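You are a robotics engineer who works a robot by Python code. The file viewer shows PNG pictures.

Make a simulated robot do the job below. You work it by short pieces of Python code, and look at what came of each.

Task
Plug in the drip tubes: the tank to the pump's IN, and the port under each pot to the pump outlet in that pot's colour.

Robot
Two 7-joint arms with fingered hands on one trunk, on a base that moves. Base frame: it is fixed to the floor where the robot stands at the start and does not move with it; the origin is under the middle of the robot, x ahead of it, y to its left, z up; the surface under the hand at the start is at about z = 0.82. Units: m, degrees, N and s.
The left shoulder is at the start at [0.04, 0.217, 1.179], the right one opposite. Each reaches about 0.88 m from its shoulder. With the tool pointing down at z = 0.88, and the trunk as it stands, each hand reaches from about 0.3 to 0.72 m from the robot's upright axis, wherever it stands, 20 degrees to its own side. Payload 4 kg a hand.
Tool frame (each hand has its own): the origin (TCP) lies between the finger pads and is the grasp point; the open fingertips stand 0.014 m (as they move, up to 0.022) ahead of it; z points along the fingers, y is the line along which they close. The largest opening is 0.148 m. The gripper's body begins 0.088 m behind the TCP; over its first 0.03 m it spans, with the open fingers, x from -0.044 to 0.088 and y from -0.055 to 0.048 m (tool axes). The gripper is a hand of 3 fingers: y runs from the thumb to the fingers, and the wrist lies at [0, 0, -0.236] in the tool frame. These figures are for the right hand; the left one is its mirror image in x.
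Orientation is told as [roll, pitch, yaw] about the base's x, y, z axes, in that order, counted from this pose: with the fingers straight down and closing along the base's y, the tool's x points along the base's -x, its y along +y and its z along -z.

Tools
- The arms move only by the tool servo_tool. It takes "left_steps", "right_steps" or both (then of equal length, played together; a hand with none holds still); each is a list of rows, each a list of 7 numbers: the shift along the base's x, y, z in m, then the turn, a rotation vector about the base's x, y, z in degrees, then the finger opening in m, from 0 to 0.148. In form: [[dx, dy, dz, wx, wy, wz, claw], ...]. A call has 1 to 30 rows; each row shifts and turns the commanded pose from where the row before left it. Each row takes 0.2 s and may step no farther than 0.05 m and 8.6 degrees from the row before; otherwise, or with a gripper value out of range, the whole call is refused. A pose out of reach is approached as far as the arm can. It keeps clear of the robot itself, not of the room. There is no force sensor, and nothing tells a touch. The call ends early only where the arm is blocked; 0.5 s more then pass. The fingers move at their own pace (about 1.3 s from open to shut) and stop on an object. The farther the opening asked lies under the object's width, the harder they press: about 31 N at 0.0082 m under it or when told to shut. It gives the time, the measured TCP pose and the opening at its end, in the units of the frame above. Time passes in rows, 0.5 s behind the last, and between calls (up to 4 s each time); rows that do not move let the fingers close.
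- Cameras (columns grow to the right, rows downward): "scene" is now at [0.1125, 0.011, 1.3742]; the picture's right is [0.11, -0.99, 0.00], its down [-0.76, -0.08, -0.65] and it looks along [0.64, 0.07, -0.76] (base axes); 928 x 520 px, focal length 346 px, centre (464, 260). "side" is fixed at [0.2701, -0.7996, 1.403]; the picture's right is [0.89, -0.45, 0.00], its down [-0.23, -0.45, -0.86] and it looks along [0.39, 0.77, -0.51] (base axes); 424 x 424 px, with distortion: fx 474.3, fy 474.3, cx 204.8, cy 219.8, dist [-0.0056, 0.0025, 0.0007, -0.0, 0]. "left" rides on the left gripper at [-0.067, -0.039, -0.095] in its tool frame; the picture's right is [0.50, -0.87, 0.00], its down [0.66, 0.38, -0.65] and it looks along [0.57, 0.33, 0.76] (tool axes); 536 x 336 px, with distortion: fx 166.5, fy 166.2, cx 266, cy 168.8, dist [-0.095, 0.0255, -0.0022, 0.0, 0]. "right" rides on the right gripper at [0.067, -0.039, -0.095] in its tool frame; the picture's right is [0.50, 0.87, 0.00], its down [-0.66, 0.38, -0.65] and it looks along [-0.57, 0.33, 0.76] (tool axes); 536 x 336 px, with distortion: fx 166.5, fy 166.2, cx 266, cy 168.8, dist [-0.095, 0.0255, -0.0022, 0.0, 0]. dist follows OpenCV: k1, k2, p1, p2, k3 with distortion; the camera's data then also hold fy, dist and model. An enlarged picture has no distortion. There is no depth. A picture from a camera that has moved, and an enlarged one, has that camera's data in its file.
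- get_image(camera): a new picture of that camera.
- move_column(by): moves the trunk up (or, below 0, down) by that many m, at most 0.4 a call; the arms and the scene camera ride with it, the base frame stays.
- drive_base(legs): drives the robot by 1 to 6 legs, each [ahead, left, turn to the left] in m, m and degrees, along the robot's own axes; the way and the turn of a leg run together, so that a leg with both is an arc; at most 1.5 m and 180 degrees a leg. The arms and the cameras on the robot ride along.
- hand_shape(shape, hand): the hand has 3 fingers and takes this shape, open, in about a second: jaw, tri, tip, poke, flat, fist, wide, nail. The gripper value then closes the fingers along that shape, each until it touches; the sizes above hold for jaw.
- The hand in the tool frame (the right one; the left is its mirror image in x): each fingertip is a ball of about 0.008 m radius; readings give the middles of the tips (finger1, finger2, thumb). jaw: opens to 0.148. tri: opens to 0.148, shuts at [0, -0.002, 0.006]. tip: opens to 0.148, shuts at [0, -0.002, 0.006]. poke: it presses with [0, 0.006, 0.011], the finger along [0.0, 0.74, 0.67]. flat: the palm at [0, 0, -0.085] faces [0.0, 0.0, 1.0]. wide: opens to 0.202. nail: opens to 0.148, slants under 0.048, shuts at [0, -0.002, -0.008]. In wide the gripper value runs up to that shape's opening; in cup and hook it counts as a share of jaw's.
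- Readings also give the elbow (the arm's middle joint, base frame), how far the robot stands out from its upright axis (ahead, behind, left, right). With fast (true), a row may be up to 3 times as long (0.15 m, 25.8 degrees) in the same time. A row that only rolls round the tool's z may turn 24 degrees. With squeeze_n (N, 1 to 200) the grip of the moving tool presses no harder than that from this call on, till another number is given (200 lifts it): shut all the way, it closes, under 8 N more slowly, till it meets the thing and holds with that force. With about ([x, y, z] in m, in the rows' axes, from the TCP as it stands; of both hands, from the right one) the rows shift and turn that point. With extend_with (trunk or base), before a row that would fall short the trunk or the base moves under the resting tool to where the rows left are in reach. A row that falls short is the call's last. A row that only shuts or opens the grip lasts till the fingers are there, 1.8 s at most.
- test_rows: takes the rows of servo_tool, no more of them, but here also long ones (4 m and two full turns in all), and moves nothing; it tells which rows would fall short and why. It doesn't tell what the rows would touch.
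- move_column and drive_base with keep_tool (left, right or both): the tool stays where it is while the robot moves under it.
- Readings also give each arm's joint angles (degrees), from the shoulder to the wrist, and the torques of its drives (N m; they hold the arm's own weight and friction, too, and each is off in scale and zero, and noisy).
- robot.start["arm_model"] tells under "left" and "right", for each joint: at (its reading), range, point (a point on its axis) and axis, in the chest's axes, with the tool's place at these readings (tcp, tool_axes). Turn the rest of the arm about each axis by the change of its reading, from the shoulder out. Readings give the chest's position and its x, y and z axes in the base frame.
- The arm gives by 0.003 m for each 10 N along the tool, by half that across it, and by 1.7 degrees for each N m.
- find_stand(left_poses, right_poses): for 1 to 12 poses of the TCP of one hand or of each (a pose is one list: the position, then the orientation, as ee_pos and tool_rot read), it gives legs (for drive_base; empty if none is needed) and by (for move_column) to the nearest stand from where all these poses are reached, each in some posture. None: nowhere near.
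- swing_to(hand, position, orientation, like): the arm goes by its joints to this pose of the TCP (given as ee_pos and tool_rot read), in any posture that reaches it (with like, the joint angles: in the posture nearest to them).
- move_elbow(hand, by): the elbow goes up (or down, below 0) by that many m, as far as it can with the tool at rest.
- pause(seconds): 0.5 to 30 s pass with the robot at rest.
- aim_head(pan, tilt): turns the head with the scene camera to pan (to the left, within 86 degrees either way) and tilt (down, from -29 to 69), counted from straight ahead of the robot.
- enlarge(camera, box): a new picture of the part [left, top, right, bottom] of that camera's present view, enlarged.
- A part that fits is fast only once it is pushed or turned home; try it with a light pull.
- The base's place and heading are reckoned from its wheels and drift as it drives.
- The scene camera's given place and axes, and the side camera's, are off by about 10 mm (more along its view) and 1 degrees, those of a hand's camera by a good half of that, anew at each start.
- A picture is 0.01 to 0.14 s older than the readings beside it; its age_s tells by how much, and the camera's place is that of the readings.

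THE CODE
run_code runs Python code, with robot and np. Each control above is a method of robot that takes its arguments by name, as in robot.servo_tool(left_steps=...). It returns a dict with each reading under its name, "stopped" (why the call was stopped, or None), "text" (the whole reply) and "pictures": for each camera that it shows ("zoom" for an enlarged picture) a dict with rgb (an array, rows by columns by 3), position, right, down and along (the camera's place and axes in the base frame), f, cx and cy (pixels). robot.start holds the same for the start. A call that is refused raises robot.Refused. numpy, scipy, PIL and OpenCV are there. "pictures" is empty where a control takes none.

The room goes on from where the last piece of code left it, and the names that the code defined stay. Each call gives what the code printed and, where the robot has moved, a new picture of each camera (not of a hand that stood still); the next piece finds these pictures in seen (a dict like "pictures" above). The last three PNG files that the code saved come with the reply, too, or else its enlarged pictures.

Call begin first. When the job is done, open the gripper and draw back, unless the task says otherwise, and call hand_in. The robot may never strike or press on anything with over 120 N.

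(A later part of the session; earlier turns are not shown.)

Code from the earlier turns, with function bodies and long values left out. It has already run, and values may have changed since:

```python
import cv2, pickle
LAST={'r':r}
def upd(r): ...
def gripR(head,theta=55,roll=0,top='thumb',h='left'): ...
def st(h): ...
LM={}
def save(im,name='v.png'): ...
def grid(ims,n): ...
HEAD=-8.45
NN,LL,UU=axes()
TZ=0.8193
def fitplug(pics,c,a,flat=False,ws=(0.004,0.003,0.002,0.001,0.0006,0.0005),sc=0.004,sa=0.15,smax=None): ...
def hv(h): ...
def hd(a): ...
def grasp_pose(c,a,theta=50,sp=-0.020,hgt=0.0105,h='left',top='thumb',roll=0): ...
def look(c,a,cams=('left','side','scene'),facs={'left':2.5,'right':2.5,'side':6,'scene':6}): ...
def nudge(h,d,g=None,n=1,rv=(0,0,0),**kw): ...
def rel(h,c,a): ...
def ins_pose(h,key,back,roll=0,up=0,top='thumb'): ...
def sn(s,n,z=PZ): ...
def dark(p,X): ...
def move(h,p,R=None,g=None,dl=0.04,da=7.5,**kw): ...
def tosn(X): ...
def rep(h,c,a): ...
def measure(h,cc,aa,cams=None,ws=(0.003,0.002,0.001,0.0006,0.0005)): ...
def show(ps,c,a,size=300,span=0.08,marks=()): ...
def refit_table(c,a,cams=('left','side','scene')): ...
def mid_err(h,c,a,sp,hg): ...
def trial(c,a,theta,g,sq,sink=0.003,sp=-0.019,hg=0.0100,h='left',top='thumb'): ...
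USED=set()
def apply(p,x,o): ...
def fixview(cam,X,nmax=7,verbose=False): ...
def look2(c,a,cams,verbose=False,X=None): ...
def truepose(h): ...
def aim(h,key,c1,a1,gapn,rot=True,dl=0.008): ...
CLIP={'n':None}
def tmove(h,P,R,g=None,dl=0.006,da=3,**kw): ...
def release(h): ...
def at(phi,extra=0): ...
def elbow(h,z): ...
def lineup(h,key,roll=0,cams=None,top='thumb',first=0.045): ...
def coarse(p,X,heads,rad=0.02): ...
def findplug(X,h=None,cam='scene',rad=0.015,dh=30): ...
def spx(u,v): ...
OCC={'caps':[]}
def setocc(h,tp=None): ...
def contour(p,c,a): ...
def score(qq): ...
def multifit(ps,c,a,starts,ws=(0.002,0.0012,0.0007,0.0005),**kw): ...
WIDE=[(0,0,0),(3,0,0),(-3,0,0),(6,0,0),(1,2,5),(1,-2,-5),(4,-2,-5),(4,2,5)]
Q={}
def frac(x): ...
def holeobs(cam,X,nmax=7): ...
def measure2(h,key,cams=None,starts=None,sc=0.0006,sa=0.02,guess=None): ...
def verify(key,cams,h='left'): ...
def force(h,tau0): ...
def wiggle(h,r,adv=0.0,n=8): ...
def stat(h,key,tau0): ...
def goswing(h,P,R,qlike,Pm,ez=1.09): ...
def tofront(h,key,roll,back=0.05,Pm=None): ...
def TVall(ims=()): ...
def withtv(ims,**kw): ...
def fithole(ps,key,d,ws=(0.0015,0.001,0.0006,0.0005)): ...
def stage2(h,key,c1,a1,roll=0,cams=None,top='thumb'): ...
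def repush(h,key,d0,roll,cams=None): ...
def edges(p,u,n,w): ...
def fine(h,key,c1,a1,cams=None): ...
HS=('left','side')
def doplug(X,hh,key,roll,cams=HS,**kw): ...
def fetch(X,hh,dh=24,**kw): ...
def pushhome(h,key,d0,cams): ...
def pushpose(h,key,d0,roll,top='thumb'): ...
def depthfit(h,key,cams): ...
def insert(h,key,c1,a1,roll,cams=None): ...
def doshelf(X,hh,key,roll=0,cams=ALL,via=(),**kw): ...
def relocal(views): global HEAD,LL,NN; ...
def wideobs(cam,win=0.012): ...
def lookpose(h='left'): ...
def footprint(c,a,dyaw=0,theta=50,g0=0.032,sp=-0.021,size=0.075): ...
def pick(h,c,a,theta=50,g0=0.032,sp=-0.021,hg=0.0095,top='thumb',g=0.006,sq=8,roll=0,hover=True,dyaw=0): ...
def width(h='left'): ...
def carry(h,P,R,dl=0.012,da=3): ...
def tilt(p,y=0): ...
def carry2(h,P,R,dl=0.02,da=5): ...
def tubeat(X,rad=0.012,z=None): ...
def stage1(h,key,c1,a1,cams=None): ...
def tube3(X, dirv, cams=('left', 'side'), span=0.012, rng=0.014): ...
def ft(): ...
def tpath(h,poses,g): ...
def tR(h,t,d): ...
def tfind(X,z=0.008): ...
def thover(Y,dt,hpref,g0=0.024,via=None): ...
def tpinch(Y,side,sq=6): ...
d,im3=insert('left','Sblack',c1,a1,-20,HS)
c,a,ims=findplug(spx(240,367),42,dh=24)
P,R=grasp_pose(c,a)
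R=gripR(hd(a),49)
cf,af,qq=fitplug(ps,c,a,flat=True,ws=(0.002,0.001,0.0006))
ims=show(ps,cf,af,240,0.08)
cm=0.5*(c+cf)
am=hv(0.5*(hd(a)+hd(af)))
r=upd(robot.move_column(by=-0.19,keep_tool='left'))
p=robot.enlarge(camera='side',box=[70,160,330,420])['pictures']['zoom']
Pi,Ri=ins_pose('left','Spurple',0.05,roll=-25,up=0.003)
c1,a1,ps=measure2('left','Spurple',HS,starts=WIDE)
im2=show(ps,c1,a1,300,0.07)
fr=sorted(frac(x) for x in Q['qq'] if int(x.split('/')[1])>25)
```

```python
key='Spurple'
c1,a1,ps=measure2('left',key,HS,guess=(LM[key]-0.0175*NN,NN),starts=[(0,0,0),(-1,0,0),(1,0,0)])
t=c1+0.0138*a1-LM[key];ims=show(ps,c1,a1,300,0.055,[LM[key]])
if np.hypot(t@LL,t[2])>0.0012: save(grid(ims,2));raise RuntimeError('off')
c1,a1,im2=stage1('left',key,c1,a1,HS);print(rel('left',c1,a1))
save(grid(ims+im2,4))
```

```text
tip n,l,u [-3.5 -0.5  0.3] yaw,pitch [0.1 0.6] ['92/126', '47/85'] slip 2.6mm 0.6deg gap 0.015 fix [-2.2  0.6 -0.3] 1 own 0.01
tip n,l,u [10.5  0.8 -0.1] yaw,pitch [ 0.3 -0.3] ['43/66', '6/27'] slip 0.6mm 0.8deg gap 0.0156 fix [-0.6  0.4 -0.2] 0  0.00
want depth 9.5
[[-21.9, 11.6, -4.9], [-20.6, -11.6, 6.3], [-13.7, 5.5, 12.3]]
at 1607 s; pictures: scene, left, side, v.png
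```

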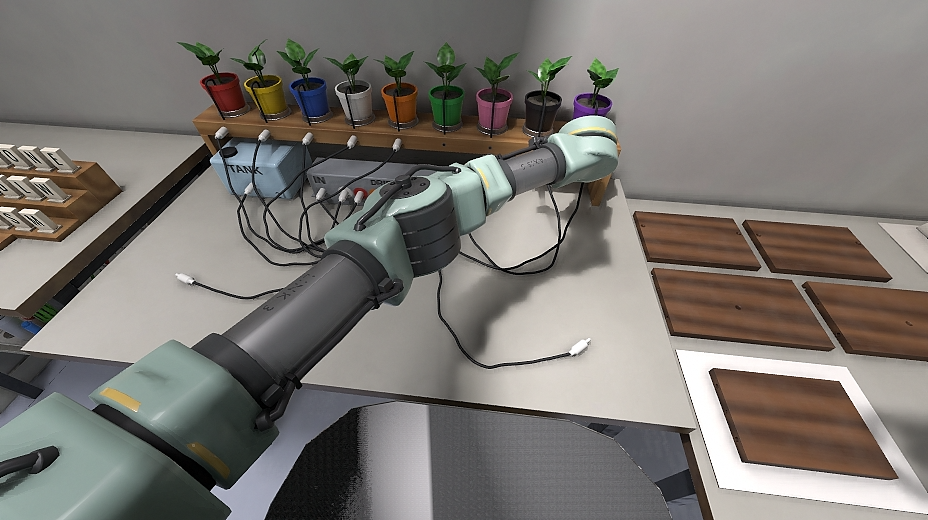

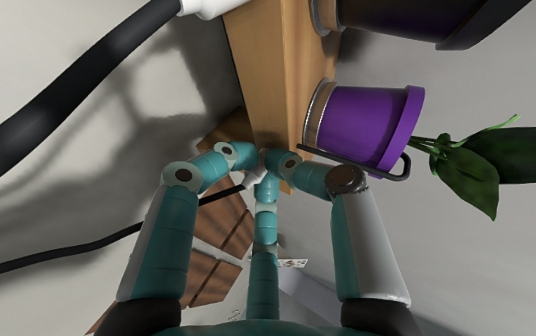

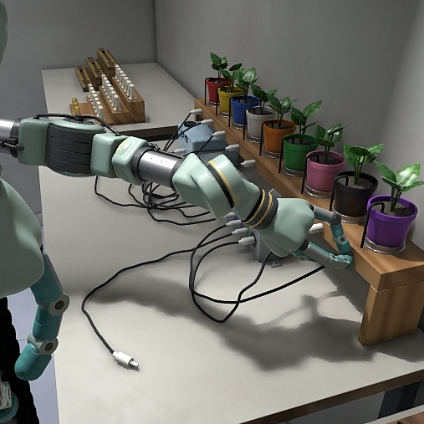

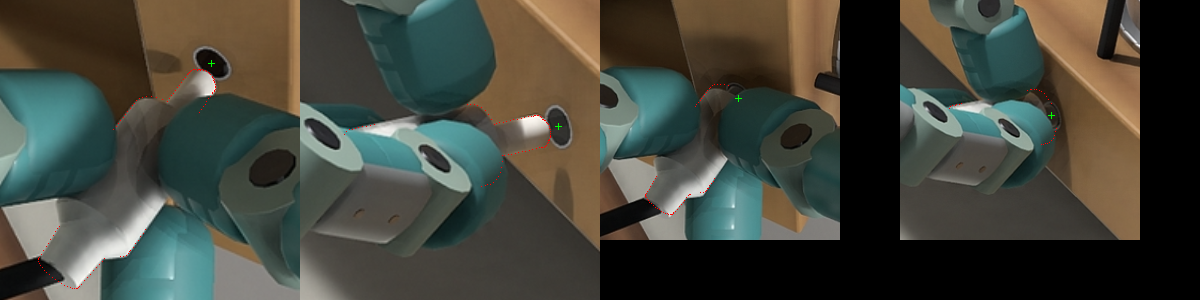

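```python
d,im3=stage2('left','Spurple',c1,a1,-25,HS)
lookpose();TVall(im3)
```

```text
tip n,l,u [10.7  0.6 -0.4] yaw,pitch [0.  1.5] ['71/97', '41/67'] slip 1.2mm 1.5deg gap 0.0255 fix [-0.9  0.3 -0.7] 0  0.00
shoulder 0.18 [0.4 1.9] ['37/43'] [[-30.0, 8.2, -2.1], [-29.3, -10.3, 6.7], [-22.5, 4.1, 12.7]] 0.0081 F [15.2 -2.4 -0.7] [10.2 -1.7 -0.9]
pull [-1.2  1.6 -0.9]
VERIFY Spurple shoulder n,l,u mm [ 0.23 -0.1  -0.11] yaw,pitch [1.  0.9] ['96/127']
at 1626 s; pictures: scene, left, side, v.png
```

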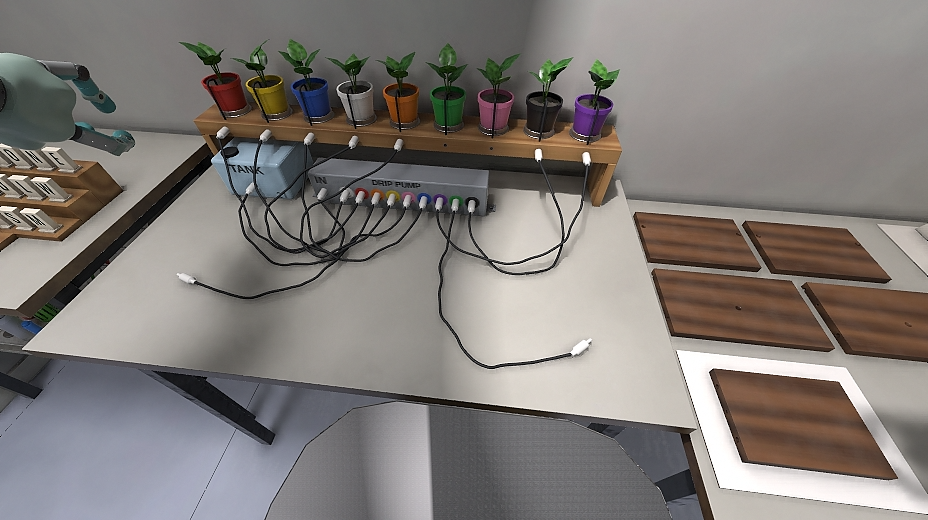

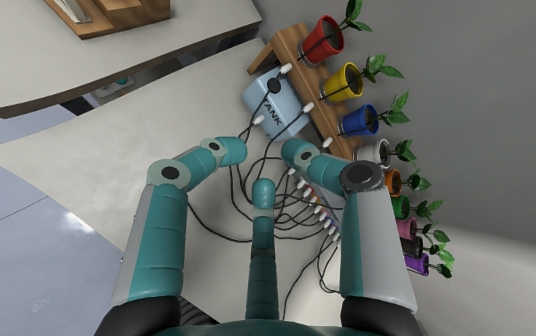

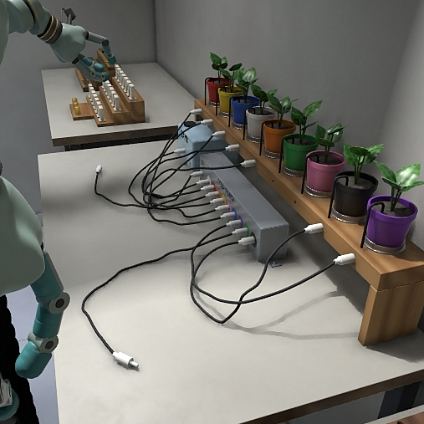

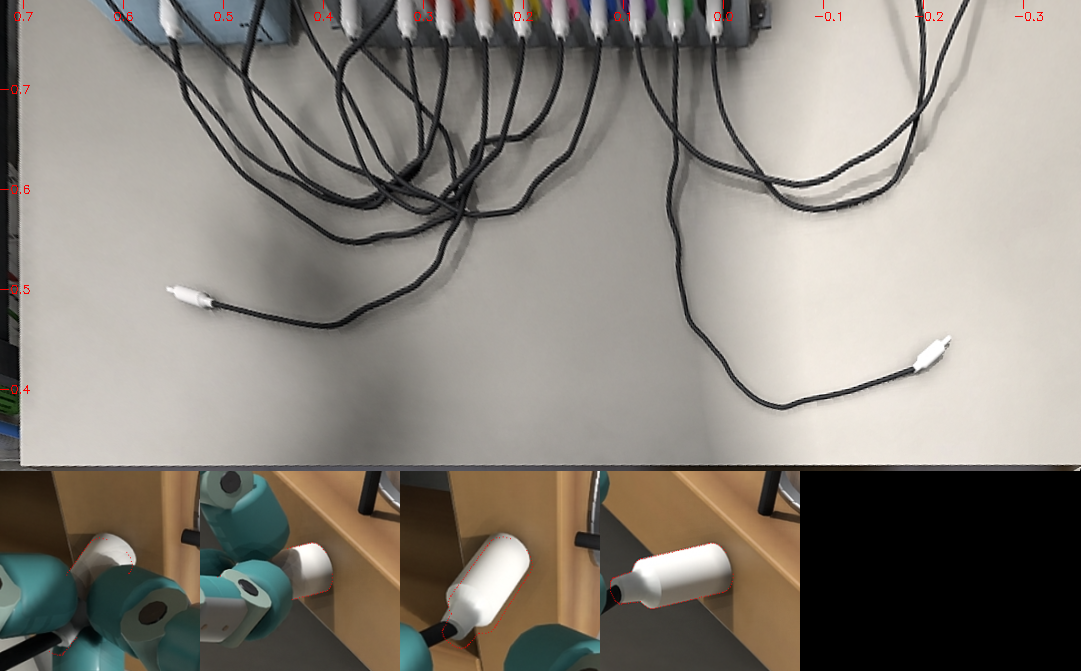

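```python
move('left',sn(-0.1,0.60,1.05),gripR(HEAD,55,-20),0.025)
d,ims=repush('left','Spurple',0.0002,-25,HS)
lookpose();OCC['caps']=[]
c,a,im1=findplug(spx(581,347),-54,dh=24)
P,R=grasp_pose(c,a)
tpath('left',[(P+[0,0,0.12],R),(P,R)],0.031)
save(grid(ims+im1+[cv2.resize(footprint(c,a,0,49,0.031),(240,240))],6))
```

```text
tip n,l,u [15.   1.1 -0.7] yaw,pitch [-0.1  2. ] ['100/130', '66/92'] slip 3.4mm 2.0deg gap 0.0258 fix [-2.1  0.7 -1.9] 0  0.00
shoulder 0.53 [1.  2.2] ['19/32'] [[-25.0, 11.6, -5.3], [-24.4, -10.0, 7.3], [-18.3, 2.8, 12.7]] 0.013 F [14.3 -4.9 -0. ] [10.9 -2.7 -0.7]
pull [-2.2  1.  -1.4]
VERIFY Spurple shoulder n,l,u mm [ 0.51 -0.07 -0.09] yaw,pitch [0.6 0.7] ['78/109']
found [-0.2154  0.4428  0.8268] head -56.9 ['143/186']
left hand would fall short: row 1, 2 (row 1: joint 4 at its end (1 is at the shoulder); short by 0.465 m and 37.0 degrees; another posture of the arm reaches the last pose; with extend_with the robot looks for a place from which the rows are in reach)
left fingertips at the last pose, as now bent (base frame): [[0.41, -0.25, 0.827], [0.376, -0.272, 0.827], [0.405, -0.279, 0.853]]
at 1651 s; pictures: scene, side, v.png
```

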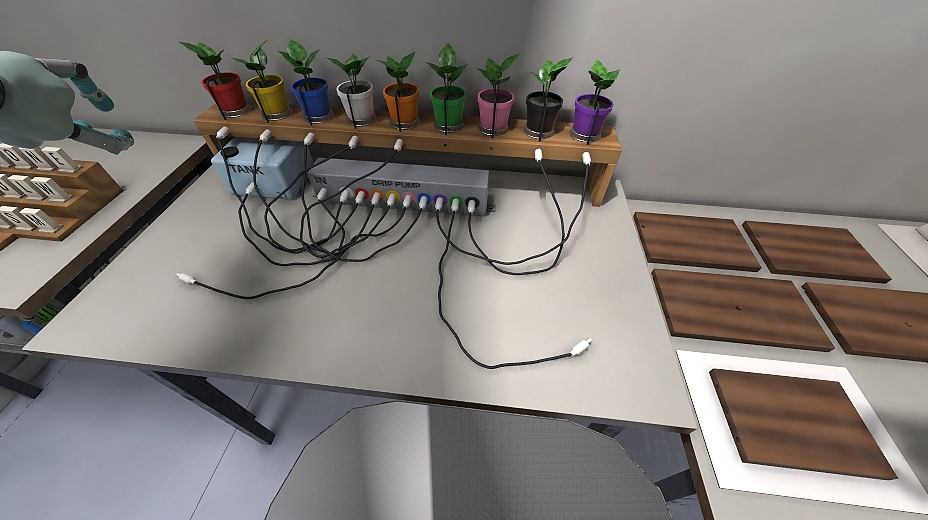

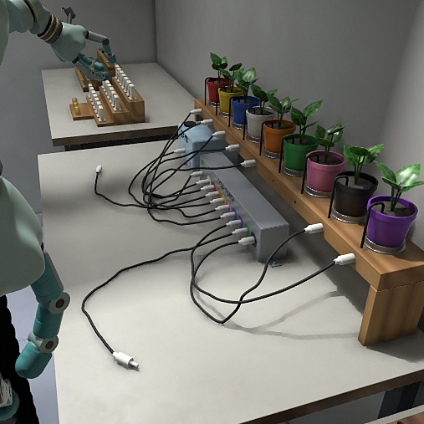

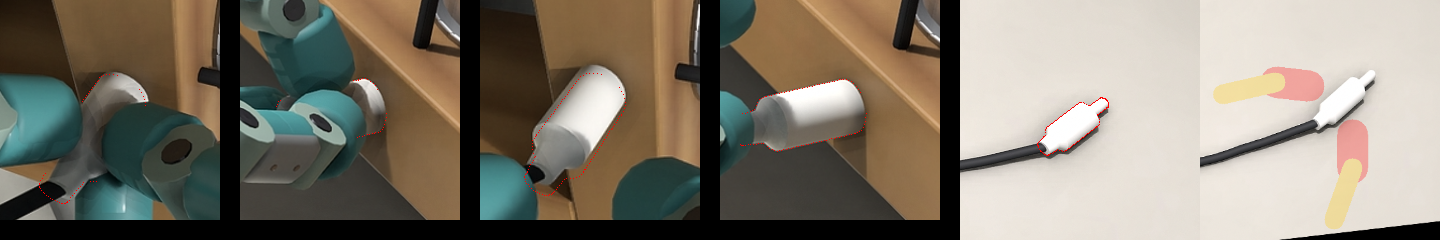

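```python
move('left',sn(-0.05,0.60,1.03),gripR(-25,49),0.031)
tpath('left',[(P+[0,0,0.10],R),(P,R)],0.031)
move('left',P+[0,0,0.10],R,0.031);st('left')
ims=pick('left',c,a,theta=49,g0=0.031)
carry('left',sn(-0.14,0.52,0.95),gripR(-35,49),dl=0.02,da=4)
carry('left',sn(0.02,0.62,1.0),gripR(HEAD,50),dl=0.02,da=4)
Pi,Ri=ins_pose('left','Sgreen',0.05,roll=0,up=0.003)
carry('left',Pi-0.03*NN+0.02*UU,Ri,dl=0.02)
move('left',Pi,Ri,dl=0.012);st('left');CLIP['n']=None
c1,a1,ps=measure2('left','Sgreen',HS,starts=WIDE);print(rel('left',c1,a1),width('left'))
im2=show(ps,c1,a1,240,0.07);save(grid(ims+im2,4));LAST['ca']=(c1,a1)
fr=sorted(frac(x) for x in Q['qq'] if int(x.split('/')[1])>25)
if len(fr)<2 or fr[-2]<0.5 or abs(a1[2])>0.12: raise RuntimeError('first fit doubtful')
d,im3=insert('left','Sgreen',c1,a1,0,HS)
lookpose();TVall(im3)
```

```text
every row is in reach
left fingertips at the last pose, as now bent (base frame): [[0.411, -0.249, 0.827], [0.378, -0.271, 0.827], [0.407, -0.279, 0.853]]
left [0.3971, -0.2611, 0.9387] [-49.7, 0.1, 33.5] gap 0.0302 q [76.8, 6.8, -89.7, 130.2, 61.8, -99.8, -75.2] elb [0.4528, 0.1207, 1.0643] chest [0.0303, -0.0541, 1.1452]
down [[-21.8, 20.0, 2.8], [-22.1, -19.5, 2.0], [0.5, 1.2, 28.3]] [ 0.6 -0.  -1.1]
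shut [[-16.2, 13.3, 3.4], [-17.4, -11.4, 3.5], [-9.7, 0.1, 14.2]] 0.0145 [-0.1  0.3  0.2]
held ['41/126', '101/117'] [-0.1 -3.3 21.9] [[-18.5, 11.7, 4.7], [-18.8, -12.1, 4.4], [-11.5, -0.6, 15.5]] 0.014 width 23.8
widths [np.float64(23.8), np.float64(24.2), np.float64(26.4)]
widths [np.float64(24.4), np.float64(26.7), np.float64(26.3), np.float64(25.4)]
widths [np.float64(26.0), np.float64(26.0)]
left [0.7509, -0.0348, 0.9686] [-51.4, -0.1, 81.8] gap 0.0137 q [80.6, 27.1, -80.6, 91.7, 60.0, -86.8, -86.0] elb [0.4496, 0.2462, 1.094] chest [0.031, -0.0537, 1.1457]
tip n,l,u [-35.    1.1   2.8] yaw,pitch [ 1.  -1.8] ['105/122', '99/117'] slip 1.7mm 2.0deg gap 0.0137 fix [-1.   1.1  0.6] 1 own 0.05
[[-20.3, 12.7, 3.2], [-20.0, -13.0, 3.1], [-13.5, 0.5, 14.7]] 25.7
tip n,l,u [-3.8 -0.9 -0.9] yaw,pitch [-1.3  0.5] ['97/119', '103/125'] slip 2.3mm 1.0deg gap 0.0137 fix [-2.3 -0.3  0.8] 1 own 0.02
tip n,l,u [-3.9  0.2  0.7] yaw,pitch [ 0.5 -0.5] ['102/120', '96/117'] slip 1.4mm 0.6deg gap 0.0148 fix [-1.2  0.3  1.7] 1 own 0.02
tip n,l,u [ 8.7  1.5 -0.6] yaw,pitch [ 0.9 -0.5] ['51/64', '33/60'] slip 1.1mm 0.5deg gap 0.0145 fix [-2.1  2.1  0.3] 0  0.00
want depth 9.5
tip n,l,u [ 8.8  1.4 -0.5] yaw,pitch [ 0.9 -0.5] ['53/65', '36/61'] slip 2.6mm 1.0deg gap 0.0145 fix [-2.   2.1  0.5] 0  0.00
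Traceback (most recent call last):
  File "code173", line 14, in <module>
    d,im3=insert('left','Sgreen',c1,a1,0,HS)
          ~~~~~~^^^^^^^^^^^^^^^^^^^^^^^^^^^^
  File "code90", line 8, in insert
    save(grid(ims+im2,3));LAST['ca']=(c1,a1);raise RuntimeError('stage 1 doubtful')
                                             ^^^^^^^^^^^^^^^^^^^^^^^^^^^^^^^^^^^^^^
RuntimeError: stage 1 doubtful
at 1686 s; pictures: scene, left, side, v.png
```

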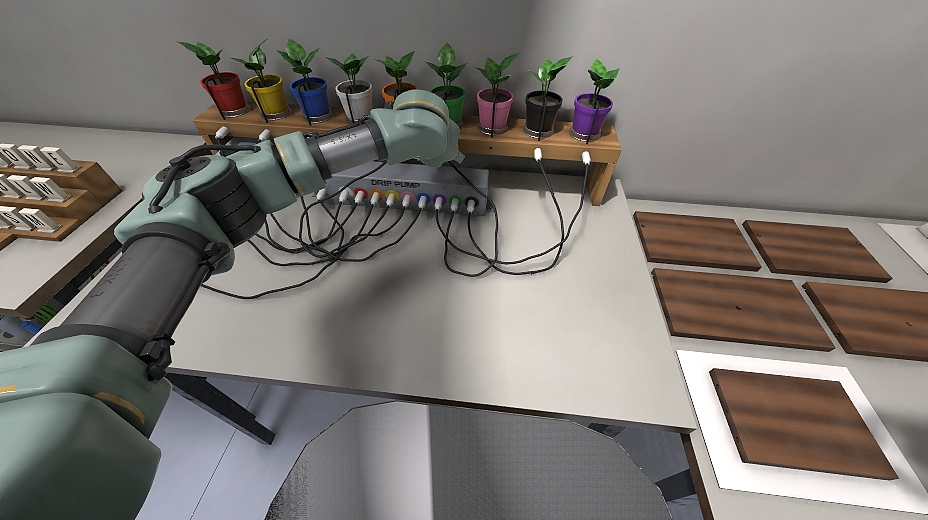

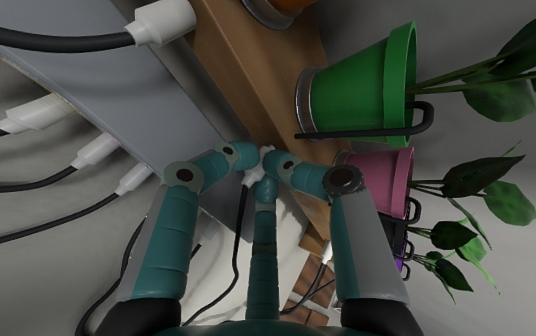

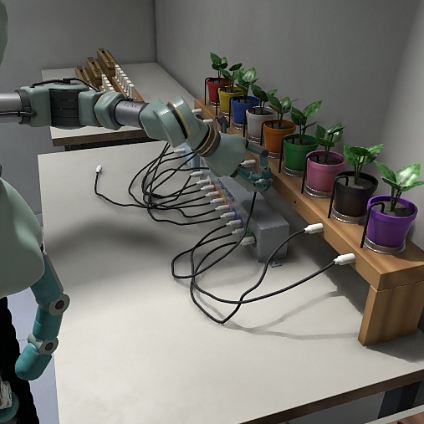

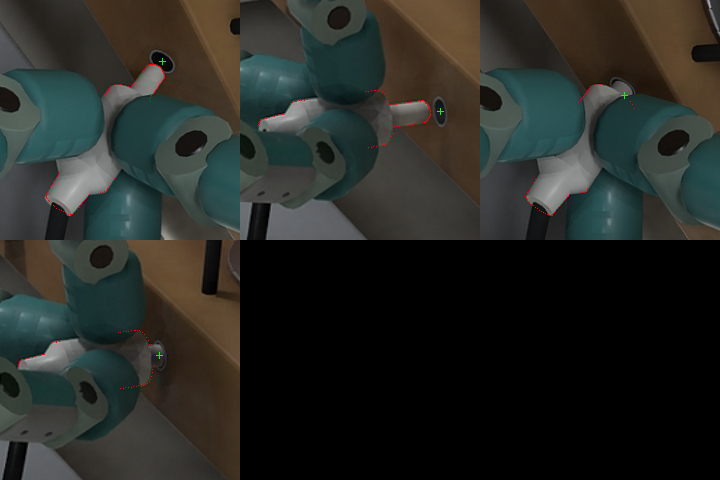

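```python
c1,a1=LAST['ca']
d,im3=stage2('left','Sgreen',c1,a1,0,HS)
lookpose();TVall(im3)
```

```text
tip n,l,u [ 8.7  1.5 -0.6] yaw,pitch [0.6 2.2] ['87/96', '89/102'] slip 2.2mm 2.3deg gap 0.0259 fix [-0.5  2.   0.9] 0  0.00
shoulder 0.09 [0.4 2.2] ['41/47'] [[-32.3, 9.5, 0.3], [-30.5, -9.7, 2.2], [-23.7, -2.7, 13.9]] 0.0077 F [16.5 -1.5 -1.4] [11.2 -0.4 -1.4]
pull [-1.4  0.7 -1.3]
VERIFY Sgreen shoulder n,l,u mm [ 0.35 -0.1  -0.14] yaw,pitch [1.3 1.4] ['109/130']
at 1702 s; pictures: scene, left, side, v.png
```

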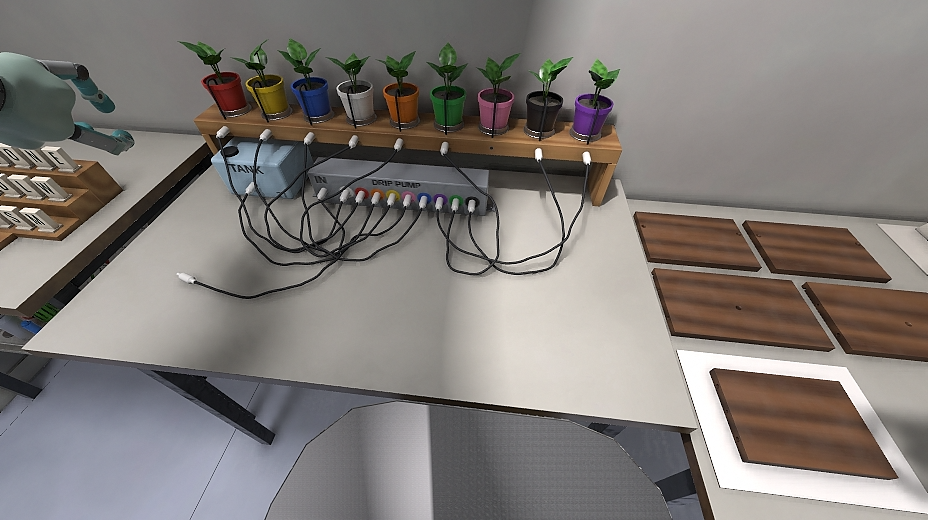

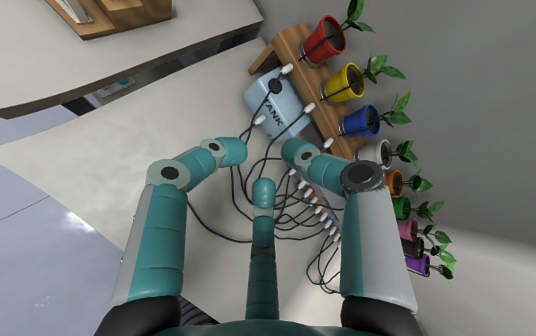

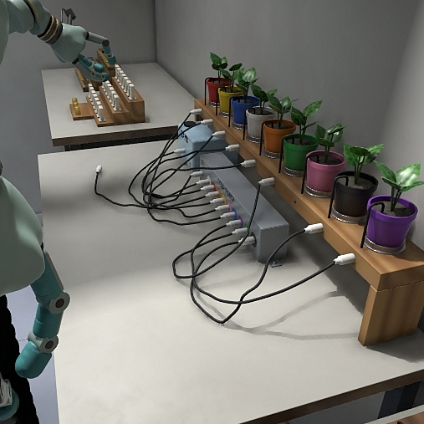

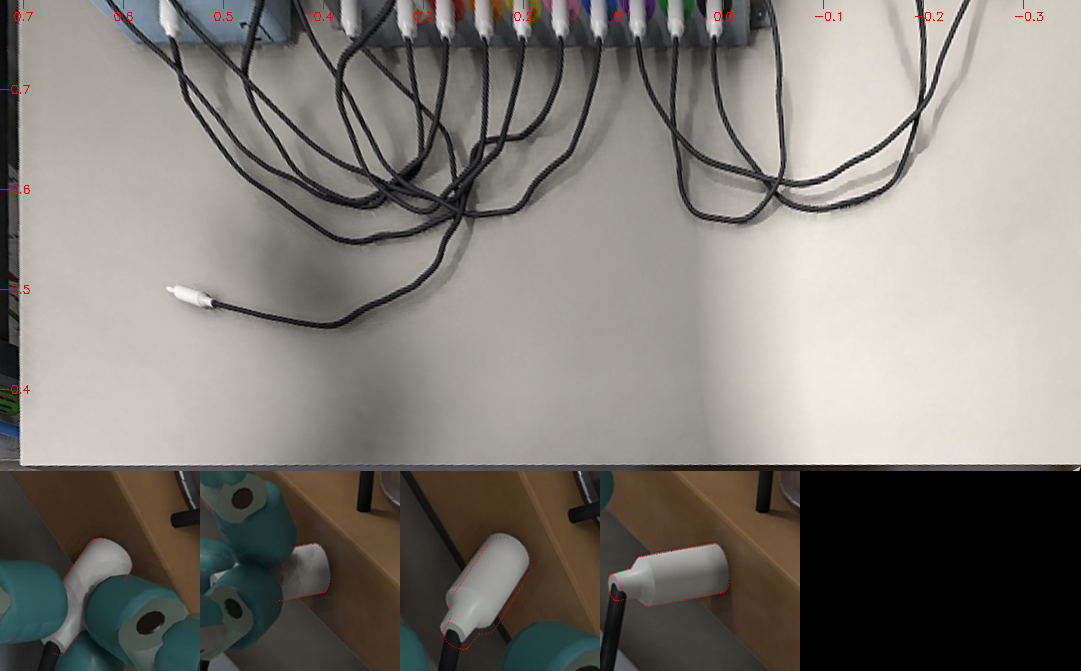

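```python
ims=fetch(spx(186,278),62,theta=49,g0=0.031)
carry('left',sn(0.34,0.53,0.93),gripR(30,49),dl=0.02,da=5)
carry('left',sn(0.10,0.55,0.94),gripR(-5,49),dl=0.025,da=5)
carry('left',sn(-0.17,0.48,0.91),gripR(-45,49),dl=0.015,da=4);st('left')
save(grid(ims,3))
p=robot.enlarge(camera='side',box=[70,150,300,380])['pictures']['zoom']
save(p['rgb'],'b.png')
```

```text
found [0.5421 0.4962 0.8268] head 63.4 ['105/168']
left [0.5605, 0.4464, 0.9622] [-50.2, -0.2, 153.4] gap 0.0317 q [104.8, 72.4, -114.7, 115.0, 87.3, -124.2, -22.7] elb [0.2821, 0.4738, 1.1673] chest [0.0305, -0.0529, 1.1484]
down [[-21.6, 20.7, 2.0], [-22.6, -19.9, 1.7], [1.2, -0.4, 29.2]] [-1.2 -0.9 -0. ]
shut [[-18.7, 12.3, 2.6], [-17.2, -13.7, 4.0], [-11.2, -1.0, 15.4]] 0.0153 [-2.5 -1.1  2.4]
held ['73/121', '19/40'] [ 1.7 -5.3 24.7] [[-22.6, 14.2, 2.7], [-22.2, -10.7, 3.3], [-14.4, 1.3, 16.3]] 0.0145 width 24.9
widths [np.float64(25.1), np.float64(25.0), np.float64(25.0), np.float64(23.1)]
[np.float64(24.4), np.float64(20.7)] [0.2198 0.5419 0.9339]
Traceback (most recent call last):
  File "code175", line 3, in <module>
    carry('left',sn(0.10,0.55,0.94),gripR(-5,49),dl=0.025,da=5)
    ~~~~~^^^^^^^^^^^^^^^^^^^^^^^^^^^^^^^^^^^^^^^^^^^^^^^^^^^^^^
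  File "code96", line 8, in carry
    if ws[-1]<21: print(ws,tosn(pose(h)[0]));raise RuntimeError('lost')
                                             ^^^^^^^^^^^^^^^^^^^^^^^^^^
RuntimeError: lost
at 1726 s; pictures: scene, left, side, v.png
```

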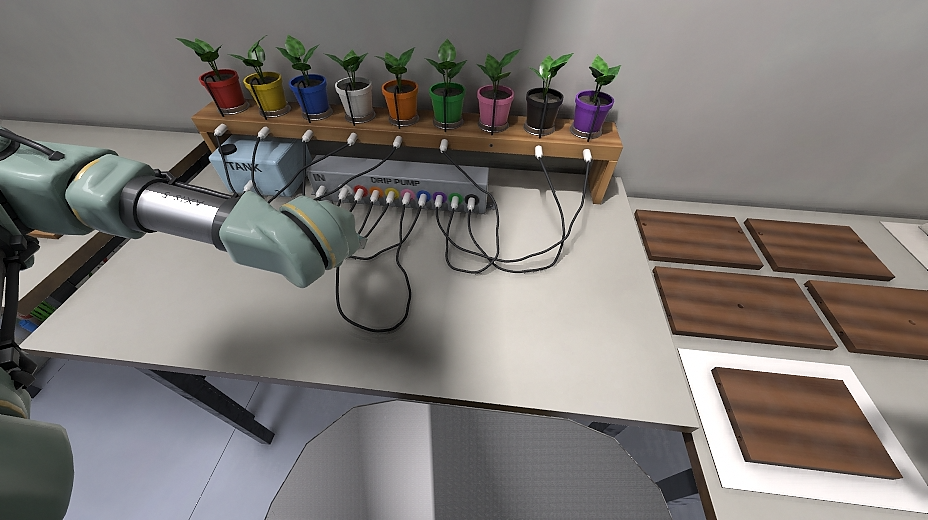

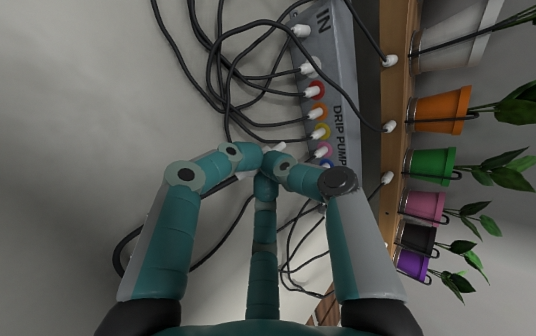

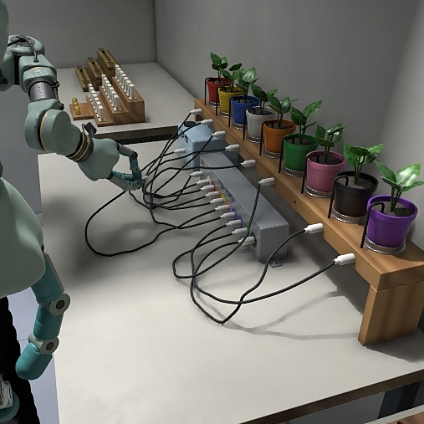

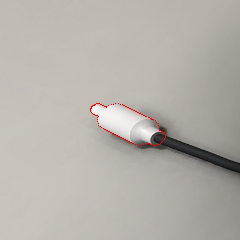

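```python
carry2('left',sn(0.33,0.51,0.88),gripR(40,35),dl=0.02,da=5)
carry2('left',sn(0.46,0.475,TZ+0.042),gripR(70,20),dl=0.018,da=5)
nudge('left',[0,0,-0.014],n=3)
nudge('left',[0,0,0],g=0.03)
nudge('left',[0,0,0.06],n=3)
lookpose();TVall([])
```

```text
w 20.7 [0.3306 0.5102 0.8801]
w 20.7 [0.4599 0.4731 0.8635]
at 1738 s; pictures: scene, left, side, v.png
```

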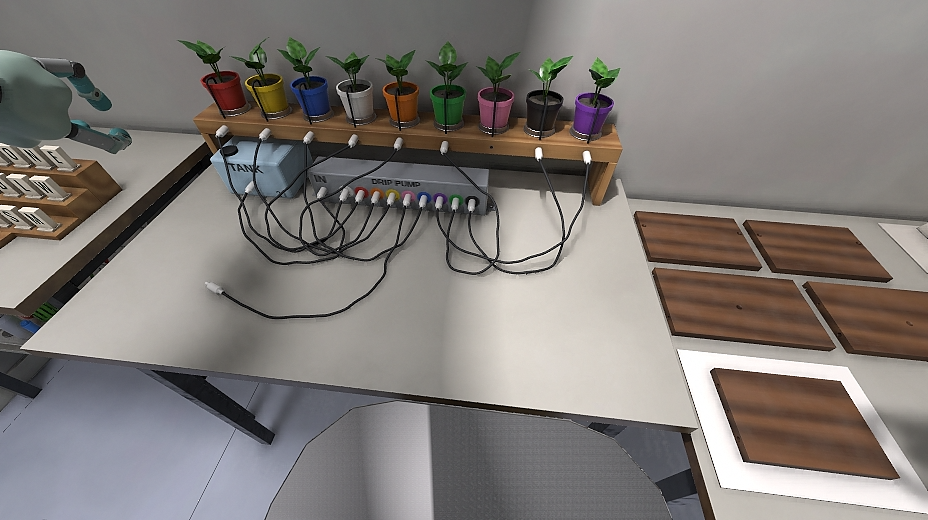

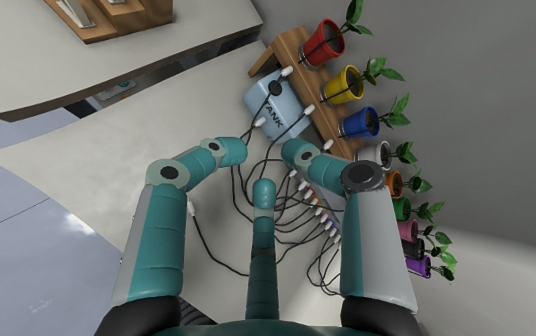

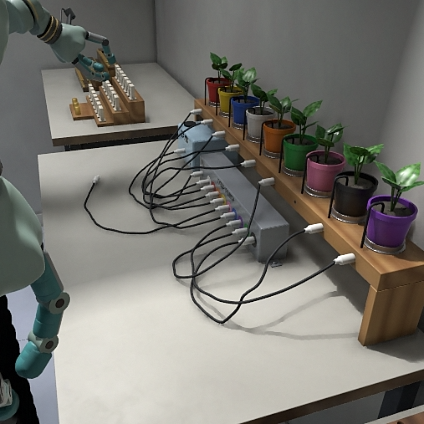

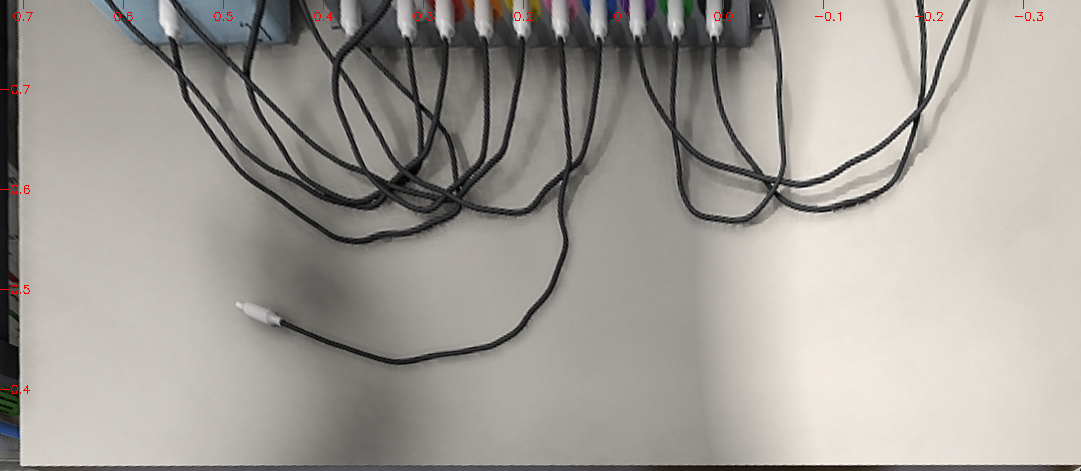

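```python
ims=fetch(spx(214,288),57,theta=48,g0=0.030,sp=-0.0195)
carry('left',sn(0.36,0.54,0.98),gripR(30,49),dl=0.025,da=5)
carry('left',sn(0.12,0.63,1.02),gripR(0,49),dl=0.025,da=5)
Pi,Ri=ins_pose('left','Spink',0.05,roll=0,up=0.003)
carry('left',Pi-0.03*NN+0.03*UU,Ri,dl=0.02)
move('left',Pi,Ri,dl=0.012);st('left');CLIP['n']=None
c1,a1,ps=measure2('left','Spink',HS,starts=WIDE);print(rel('left',c1,a1),width('left'))
im2=show(ps,c1,a1,240,0.07);save(grid(ims+im2,5));LAST['ca']=(c1,a1)
fr=sorted(frac(x) for x in Q['qq'] if int(x.split('/')[1])>25)
if len(fr)<2 or fr[-2]<0.5 or abs(a1[2])>0.12: raise RuntimeError('first fit doubtful')
d,im3=insert('left','Spink',c1,a1,0,HS)
lookpose();TVall(im3)
```

```text
found [0.473  0.4796 0.8268] head 59.3 ['122/168']
left [0.5327, 0.382, 0.9605] [-49.7, 0.1, 149.2] gap 0.0325 q [101.5, 69.4, -110.7, 127.2, 98.6, -138.5, -5.4] elb [0.2958, 0.4669, 1.1664] chest [0.0303, -0.0529, 1.1444]
down [[-19.4, 19.4, 2.3], [-19.3, -20.6, 1.1], [3.3, -1.0, 26.1]] [-1.4 -0.4  1.1]
shut [[-14.8, 11.5, 2.3], [-14.3, -14.4, 2.2], [-6.3, -1.6, 14.0]] 0.0134 [-1.2 -0.1  0.9]
held ['84/124', '32/50'] [ 1.2 -3.1 21.5] [[-18.8, 12.3, 2.9], [-17.9, -12.3, 3.4], [-11.6, 1.1, 16.5]] 0.0138 width 24.6
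widths [np.float64(26.8), np.float64(26.8), np.float64(26.8)]
widths [np.float64(26.8), np.float64(26.8), np.float64(26.2), np.float64(26.2), np.float64(26.8)]
widths [np.float64(26.8), np.float64(26.2), np.float64(25.3)]
left [0.7371, -0.1358, 0.9684] [-50.2, 0.0, 81.4] gap 0.013 q [89.1, 13.0, -92.9, 82.2, 65.1, -85.2, -76.6] elb [0.4632, 0.1581, 1.138] chest [0.0315, -0.0542, 1.1435]
tip n,l,u [-38.5  -1.9   1.4] yaw,pitch [-0.4 -2.9] ['79/116', '84/114'] slip 4.0mm 2.7deg gap 0.013 fix [-2.4  1.5  2.8] 1 own 0.50
[[-16.6, 13.7, 3.0], [-16.4, -12.4, 2.7], [-9.8, 0.6, 15.6]] 26.1
tip n,l,u [-4.   0.4  0. ] yaw,pitch [-0.2  0.8] ['74/112', '74/111'] slip 1.7mm 1.1deg gap 0.0134 fix [-1.8  2.3  2.2] 1 own 0.01
tip n,l,u [13.3 -0.5 -3.8] yaw,pitch [-0.3  0.8] ['1/54', '0/37'] slip 0.2mm 0.1deg gap 0.0063 fix [0. 0. 0.] 0  0.00
want depth 9.5
tip n,l,u [ 6.5 -3.3  2.1] yaw,pitch [-4.8  1.2] ['12/77', '6/49'] slip 3.6mm 5.0deg gap 0.0063 fix [-0.1 -0.  -0.1] 0  0.00
Traceback (most recent call last):
  File "code177", line 11, in <module>
    d,im3=insert('left','Spink',c1,a1,0,HS)
          ~~~~~~^^^^^^^^^^^^^^^^^^^^^^^^^^^
  File "code90", line 8, in insert
    save(grid(ims+im2,3));LAST['ca']=(c1,a1);raise RuntimeError('stage 1 doubtful')
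                                             ^^^^^^^^^^^^^^^^^^^^^^^^^^^^^^^^^^^^^^
RuntimeError: stage 1 doubtful
at 1774 s; pictures: scene, left, side, v.png
```

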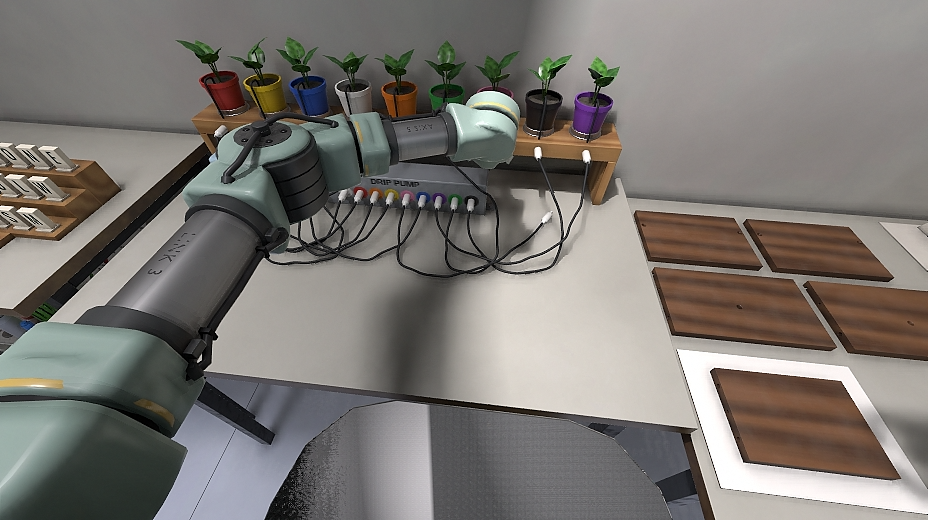

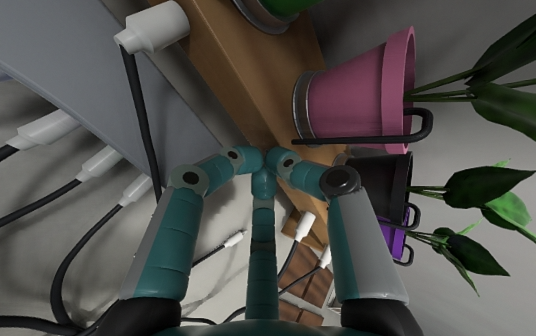

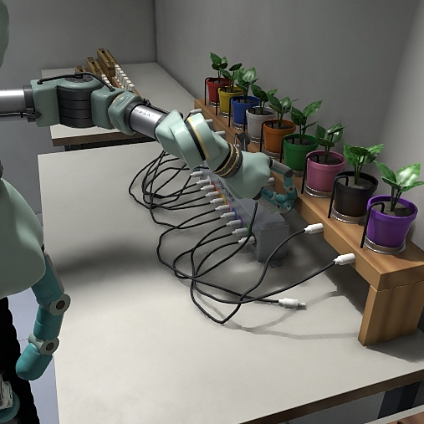

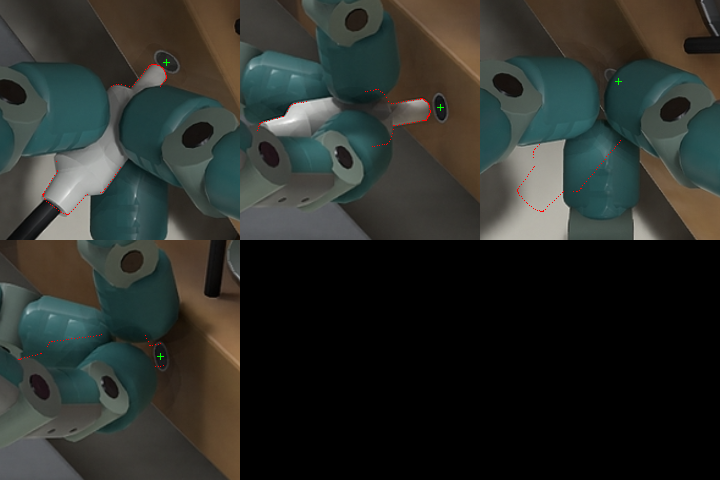

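```python
USED.discard('Spink');CLIP['n']=None
nudge('left',-0.03*NN+0.01*UU,n=3);nudge('left',-0.04*NN+0.04*UU,g=0.024,n=3)
lookpose()
p=robot.enlarge(camera='scene',box=[375,130,635,295])['pictures']['zoom'];save(p['rgb'],'a.png')
p=robot.enlarge(camera='side',box=[145,170,335,360])['pictures']['zoom'];save(p['rgb'],'b.png')
withtv([],c=(0.66,-0.12),hw=0.30,hh=0.2,res=0.0007)
```

```text
at 1781 s; pictures: scene, left, side, a.png, b.png, v.png
```

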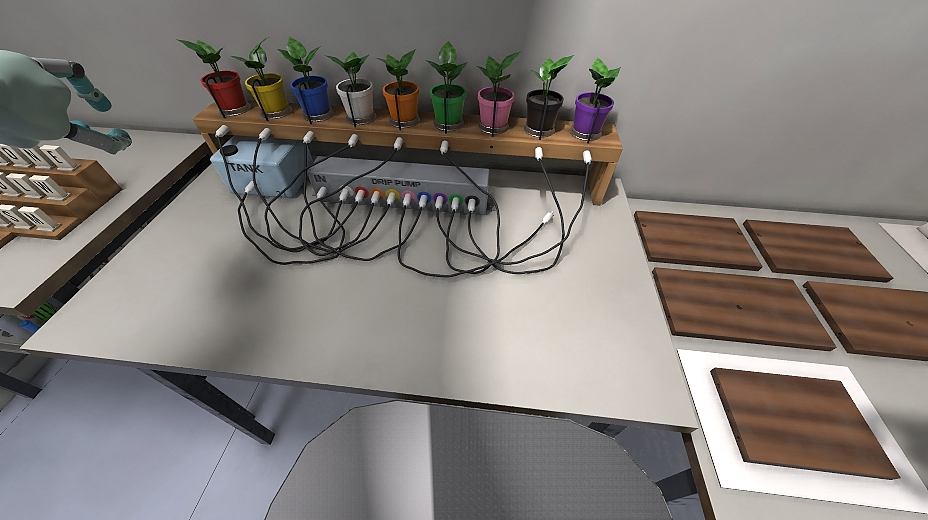

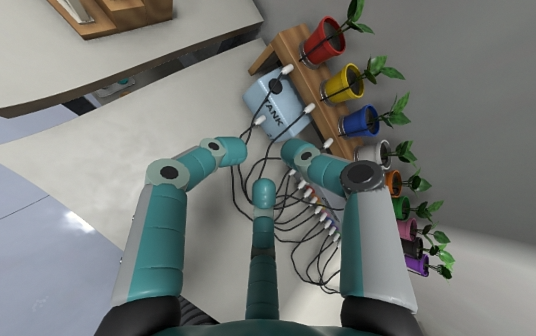

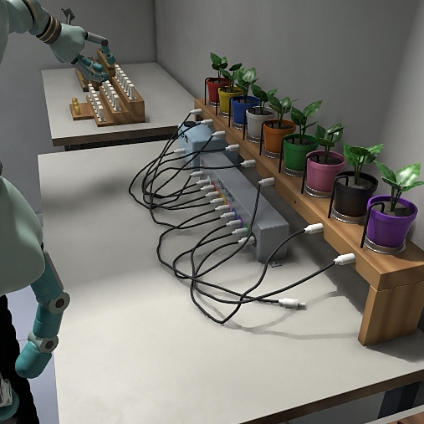

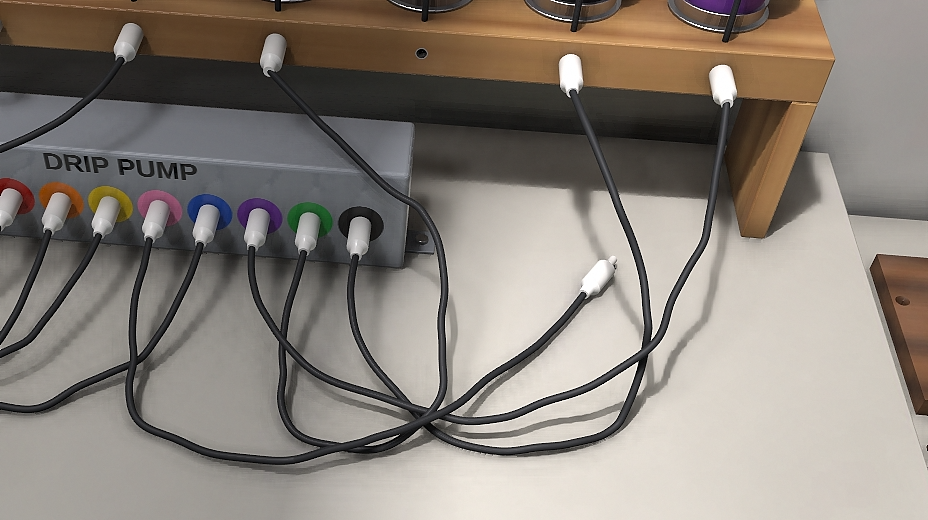

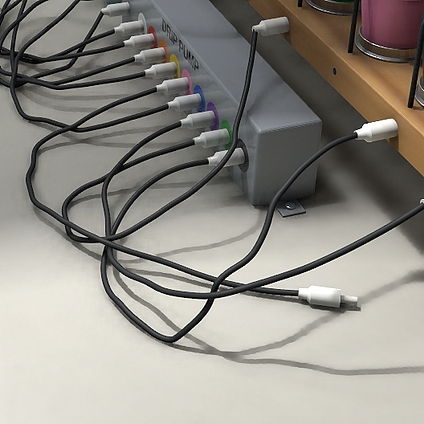

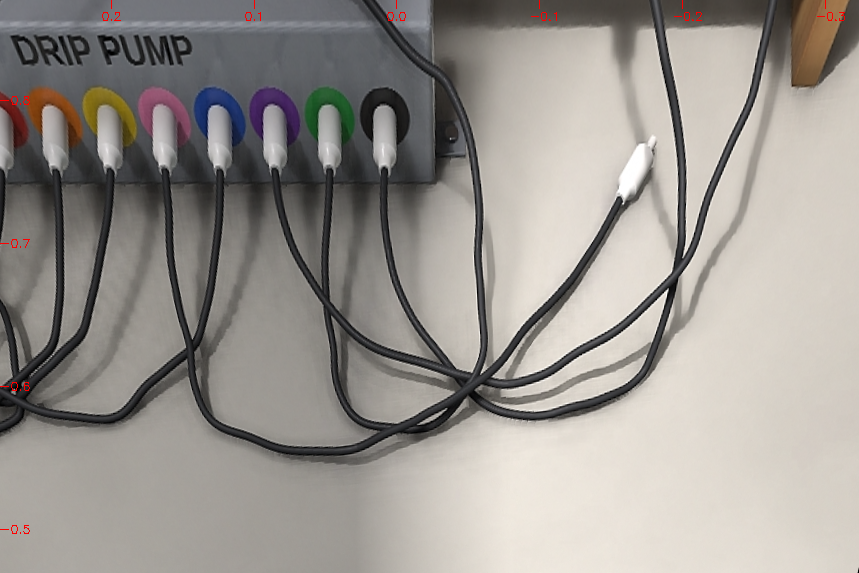

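```python
Y,dt,ims=tfind(sn(-0.098,0.645,TZ),0.018)
nr=hd(dt)+90;k=np.round((-15-nr)/60);h0=nr+60*k;sgn=1 if k%2==0 else -1;side=sgn*hv(nr);print(h0,sgn)
for tl in (0,8,14):
    R=tR(h0,tl,-35);Pt=Y-side*0.003-0.0065*R[:,2]
    print(tl);tpath('left',[(sn(0.1,0.58,1.02),gripR(h0,25)),(Pt+[0,0,0.08],R),(Pt,R),(Pt+[0,0,0.12]-0.05*NN,R)],0.022)
save(grid([cv2.resize(i,(500,int(500*i.shape[0]/i.shape[1]))) for i in ims],3))
```

```text
tube [-0.0996  0.6486  0.8306] height 11.3 cond 8.1
dir -58.2
-28.220385480013526 -1
0
every row is in reach
left fingertips at the last pose, as now bent (base frame): [[0.581, -0.162, 0.952], [0.561, -0.197, 0.952], [0.601, -0.196, 0.952]]
8
every row is in reach
left fingertips at the last pose, as now bent (base frame): [[0.581, -0.162, 0.95], [0.561, -0.197, 0.951], [0.601, -0.196, 0.955]]
14
every row is in reach
left fingertips at the last pose, as now bent (base frame): [[0.581, -0.162, 0.949], [0.561, -0.197, 0.95], [0.601, -0.195, 0.958]]
at 1781 s; pictures: scene, side, v.png
```

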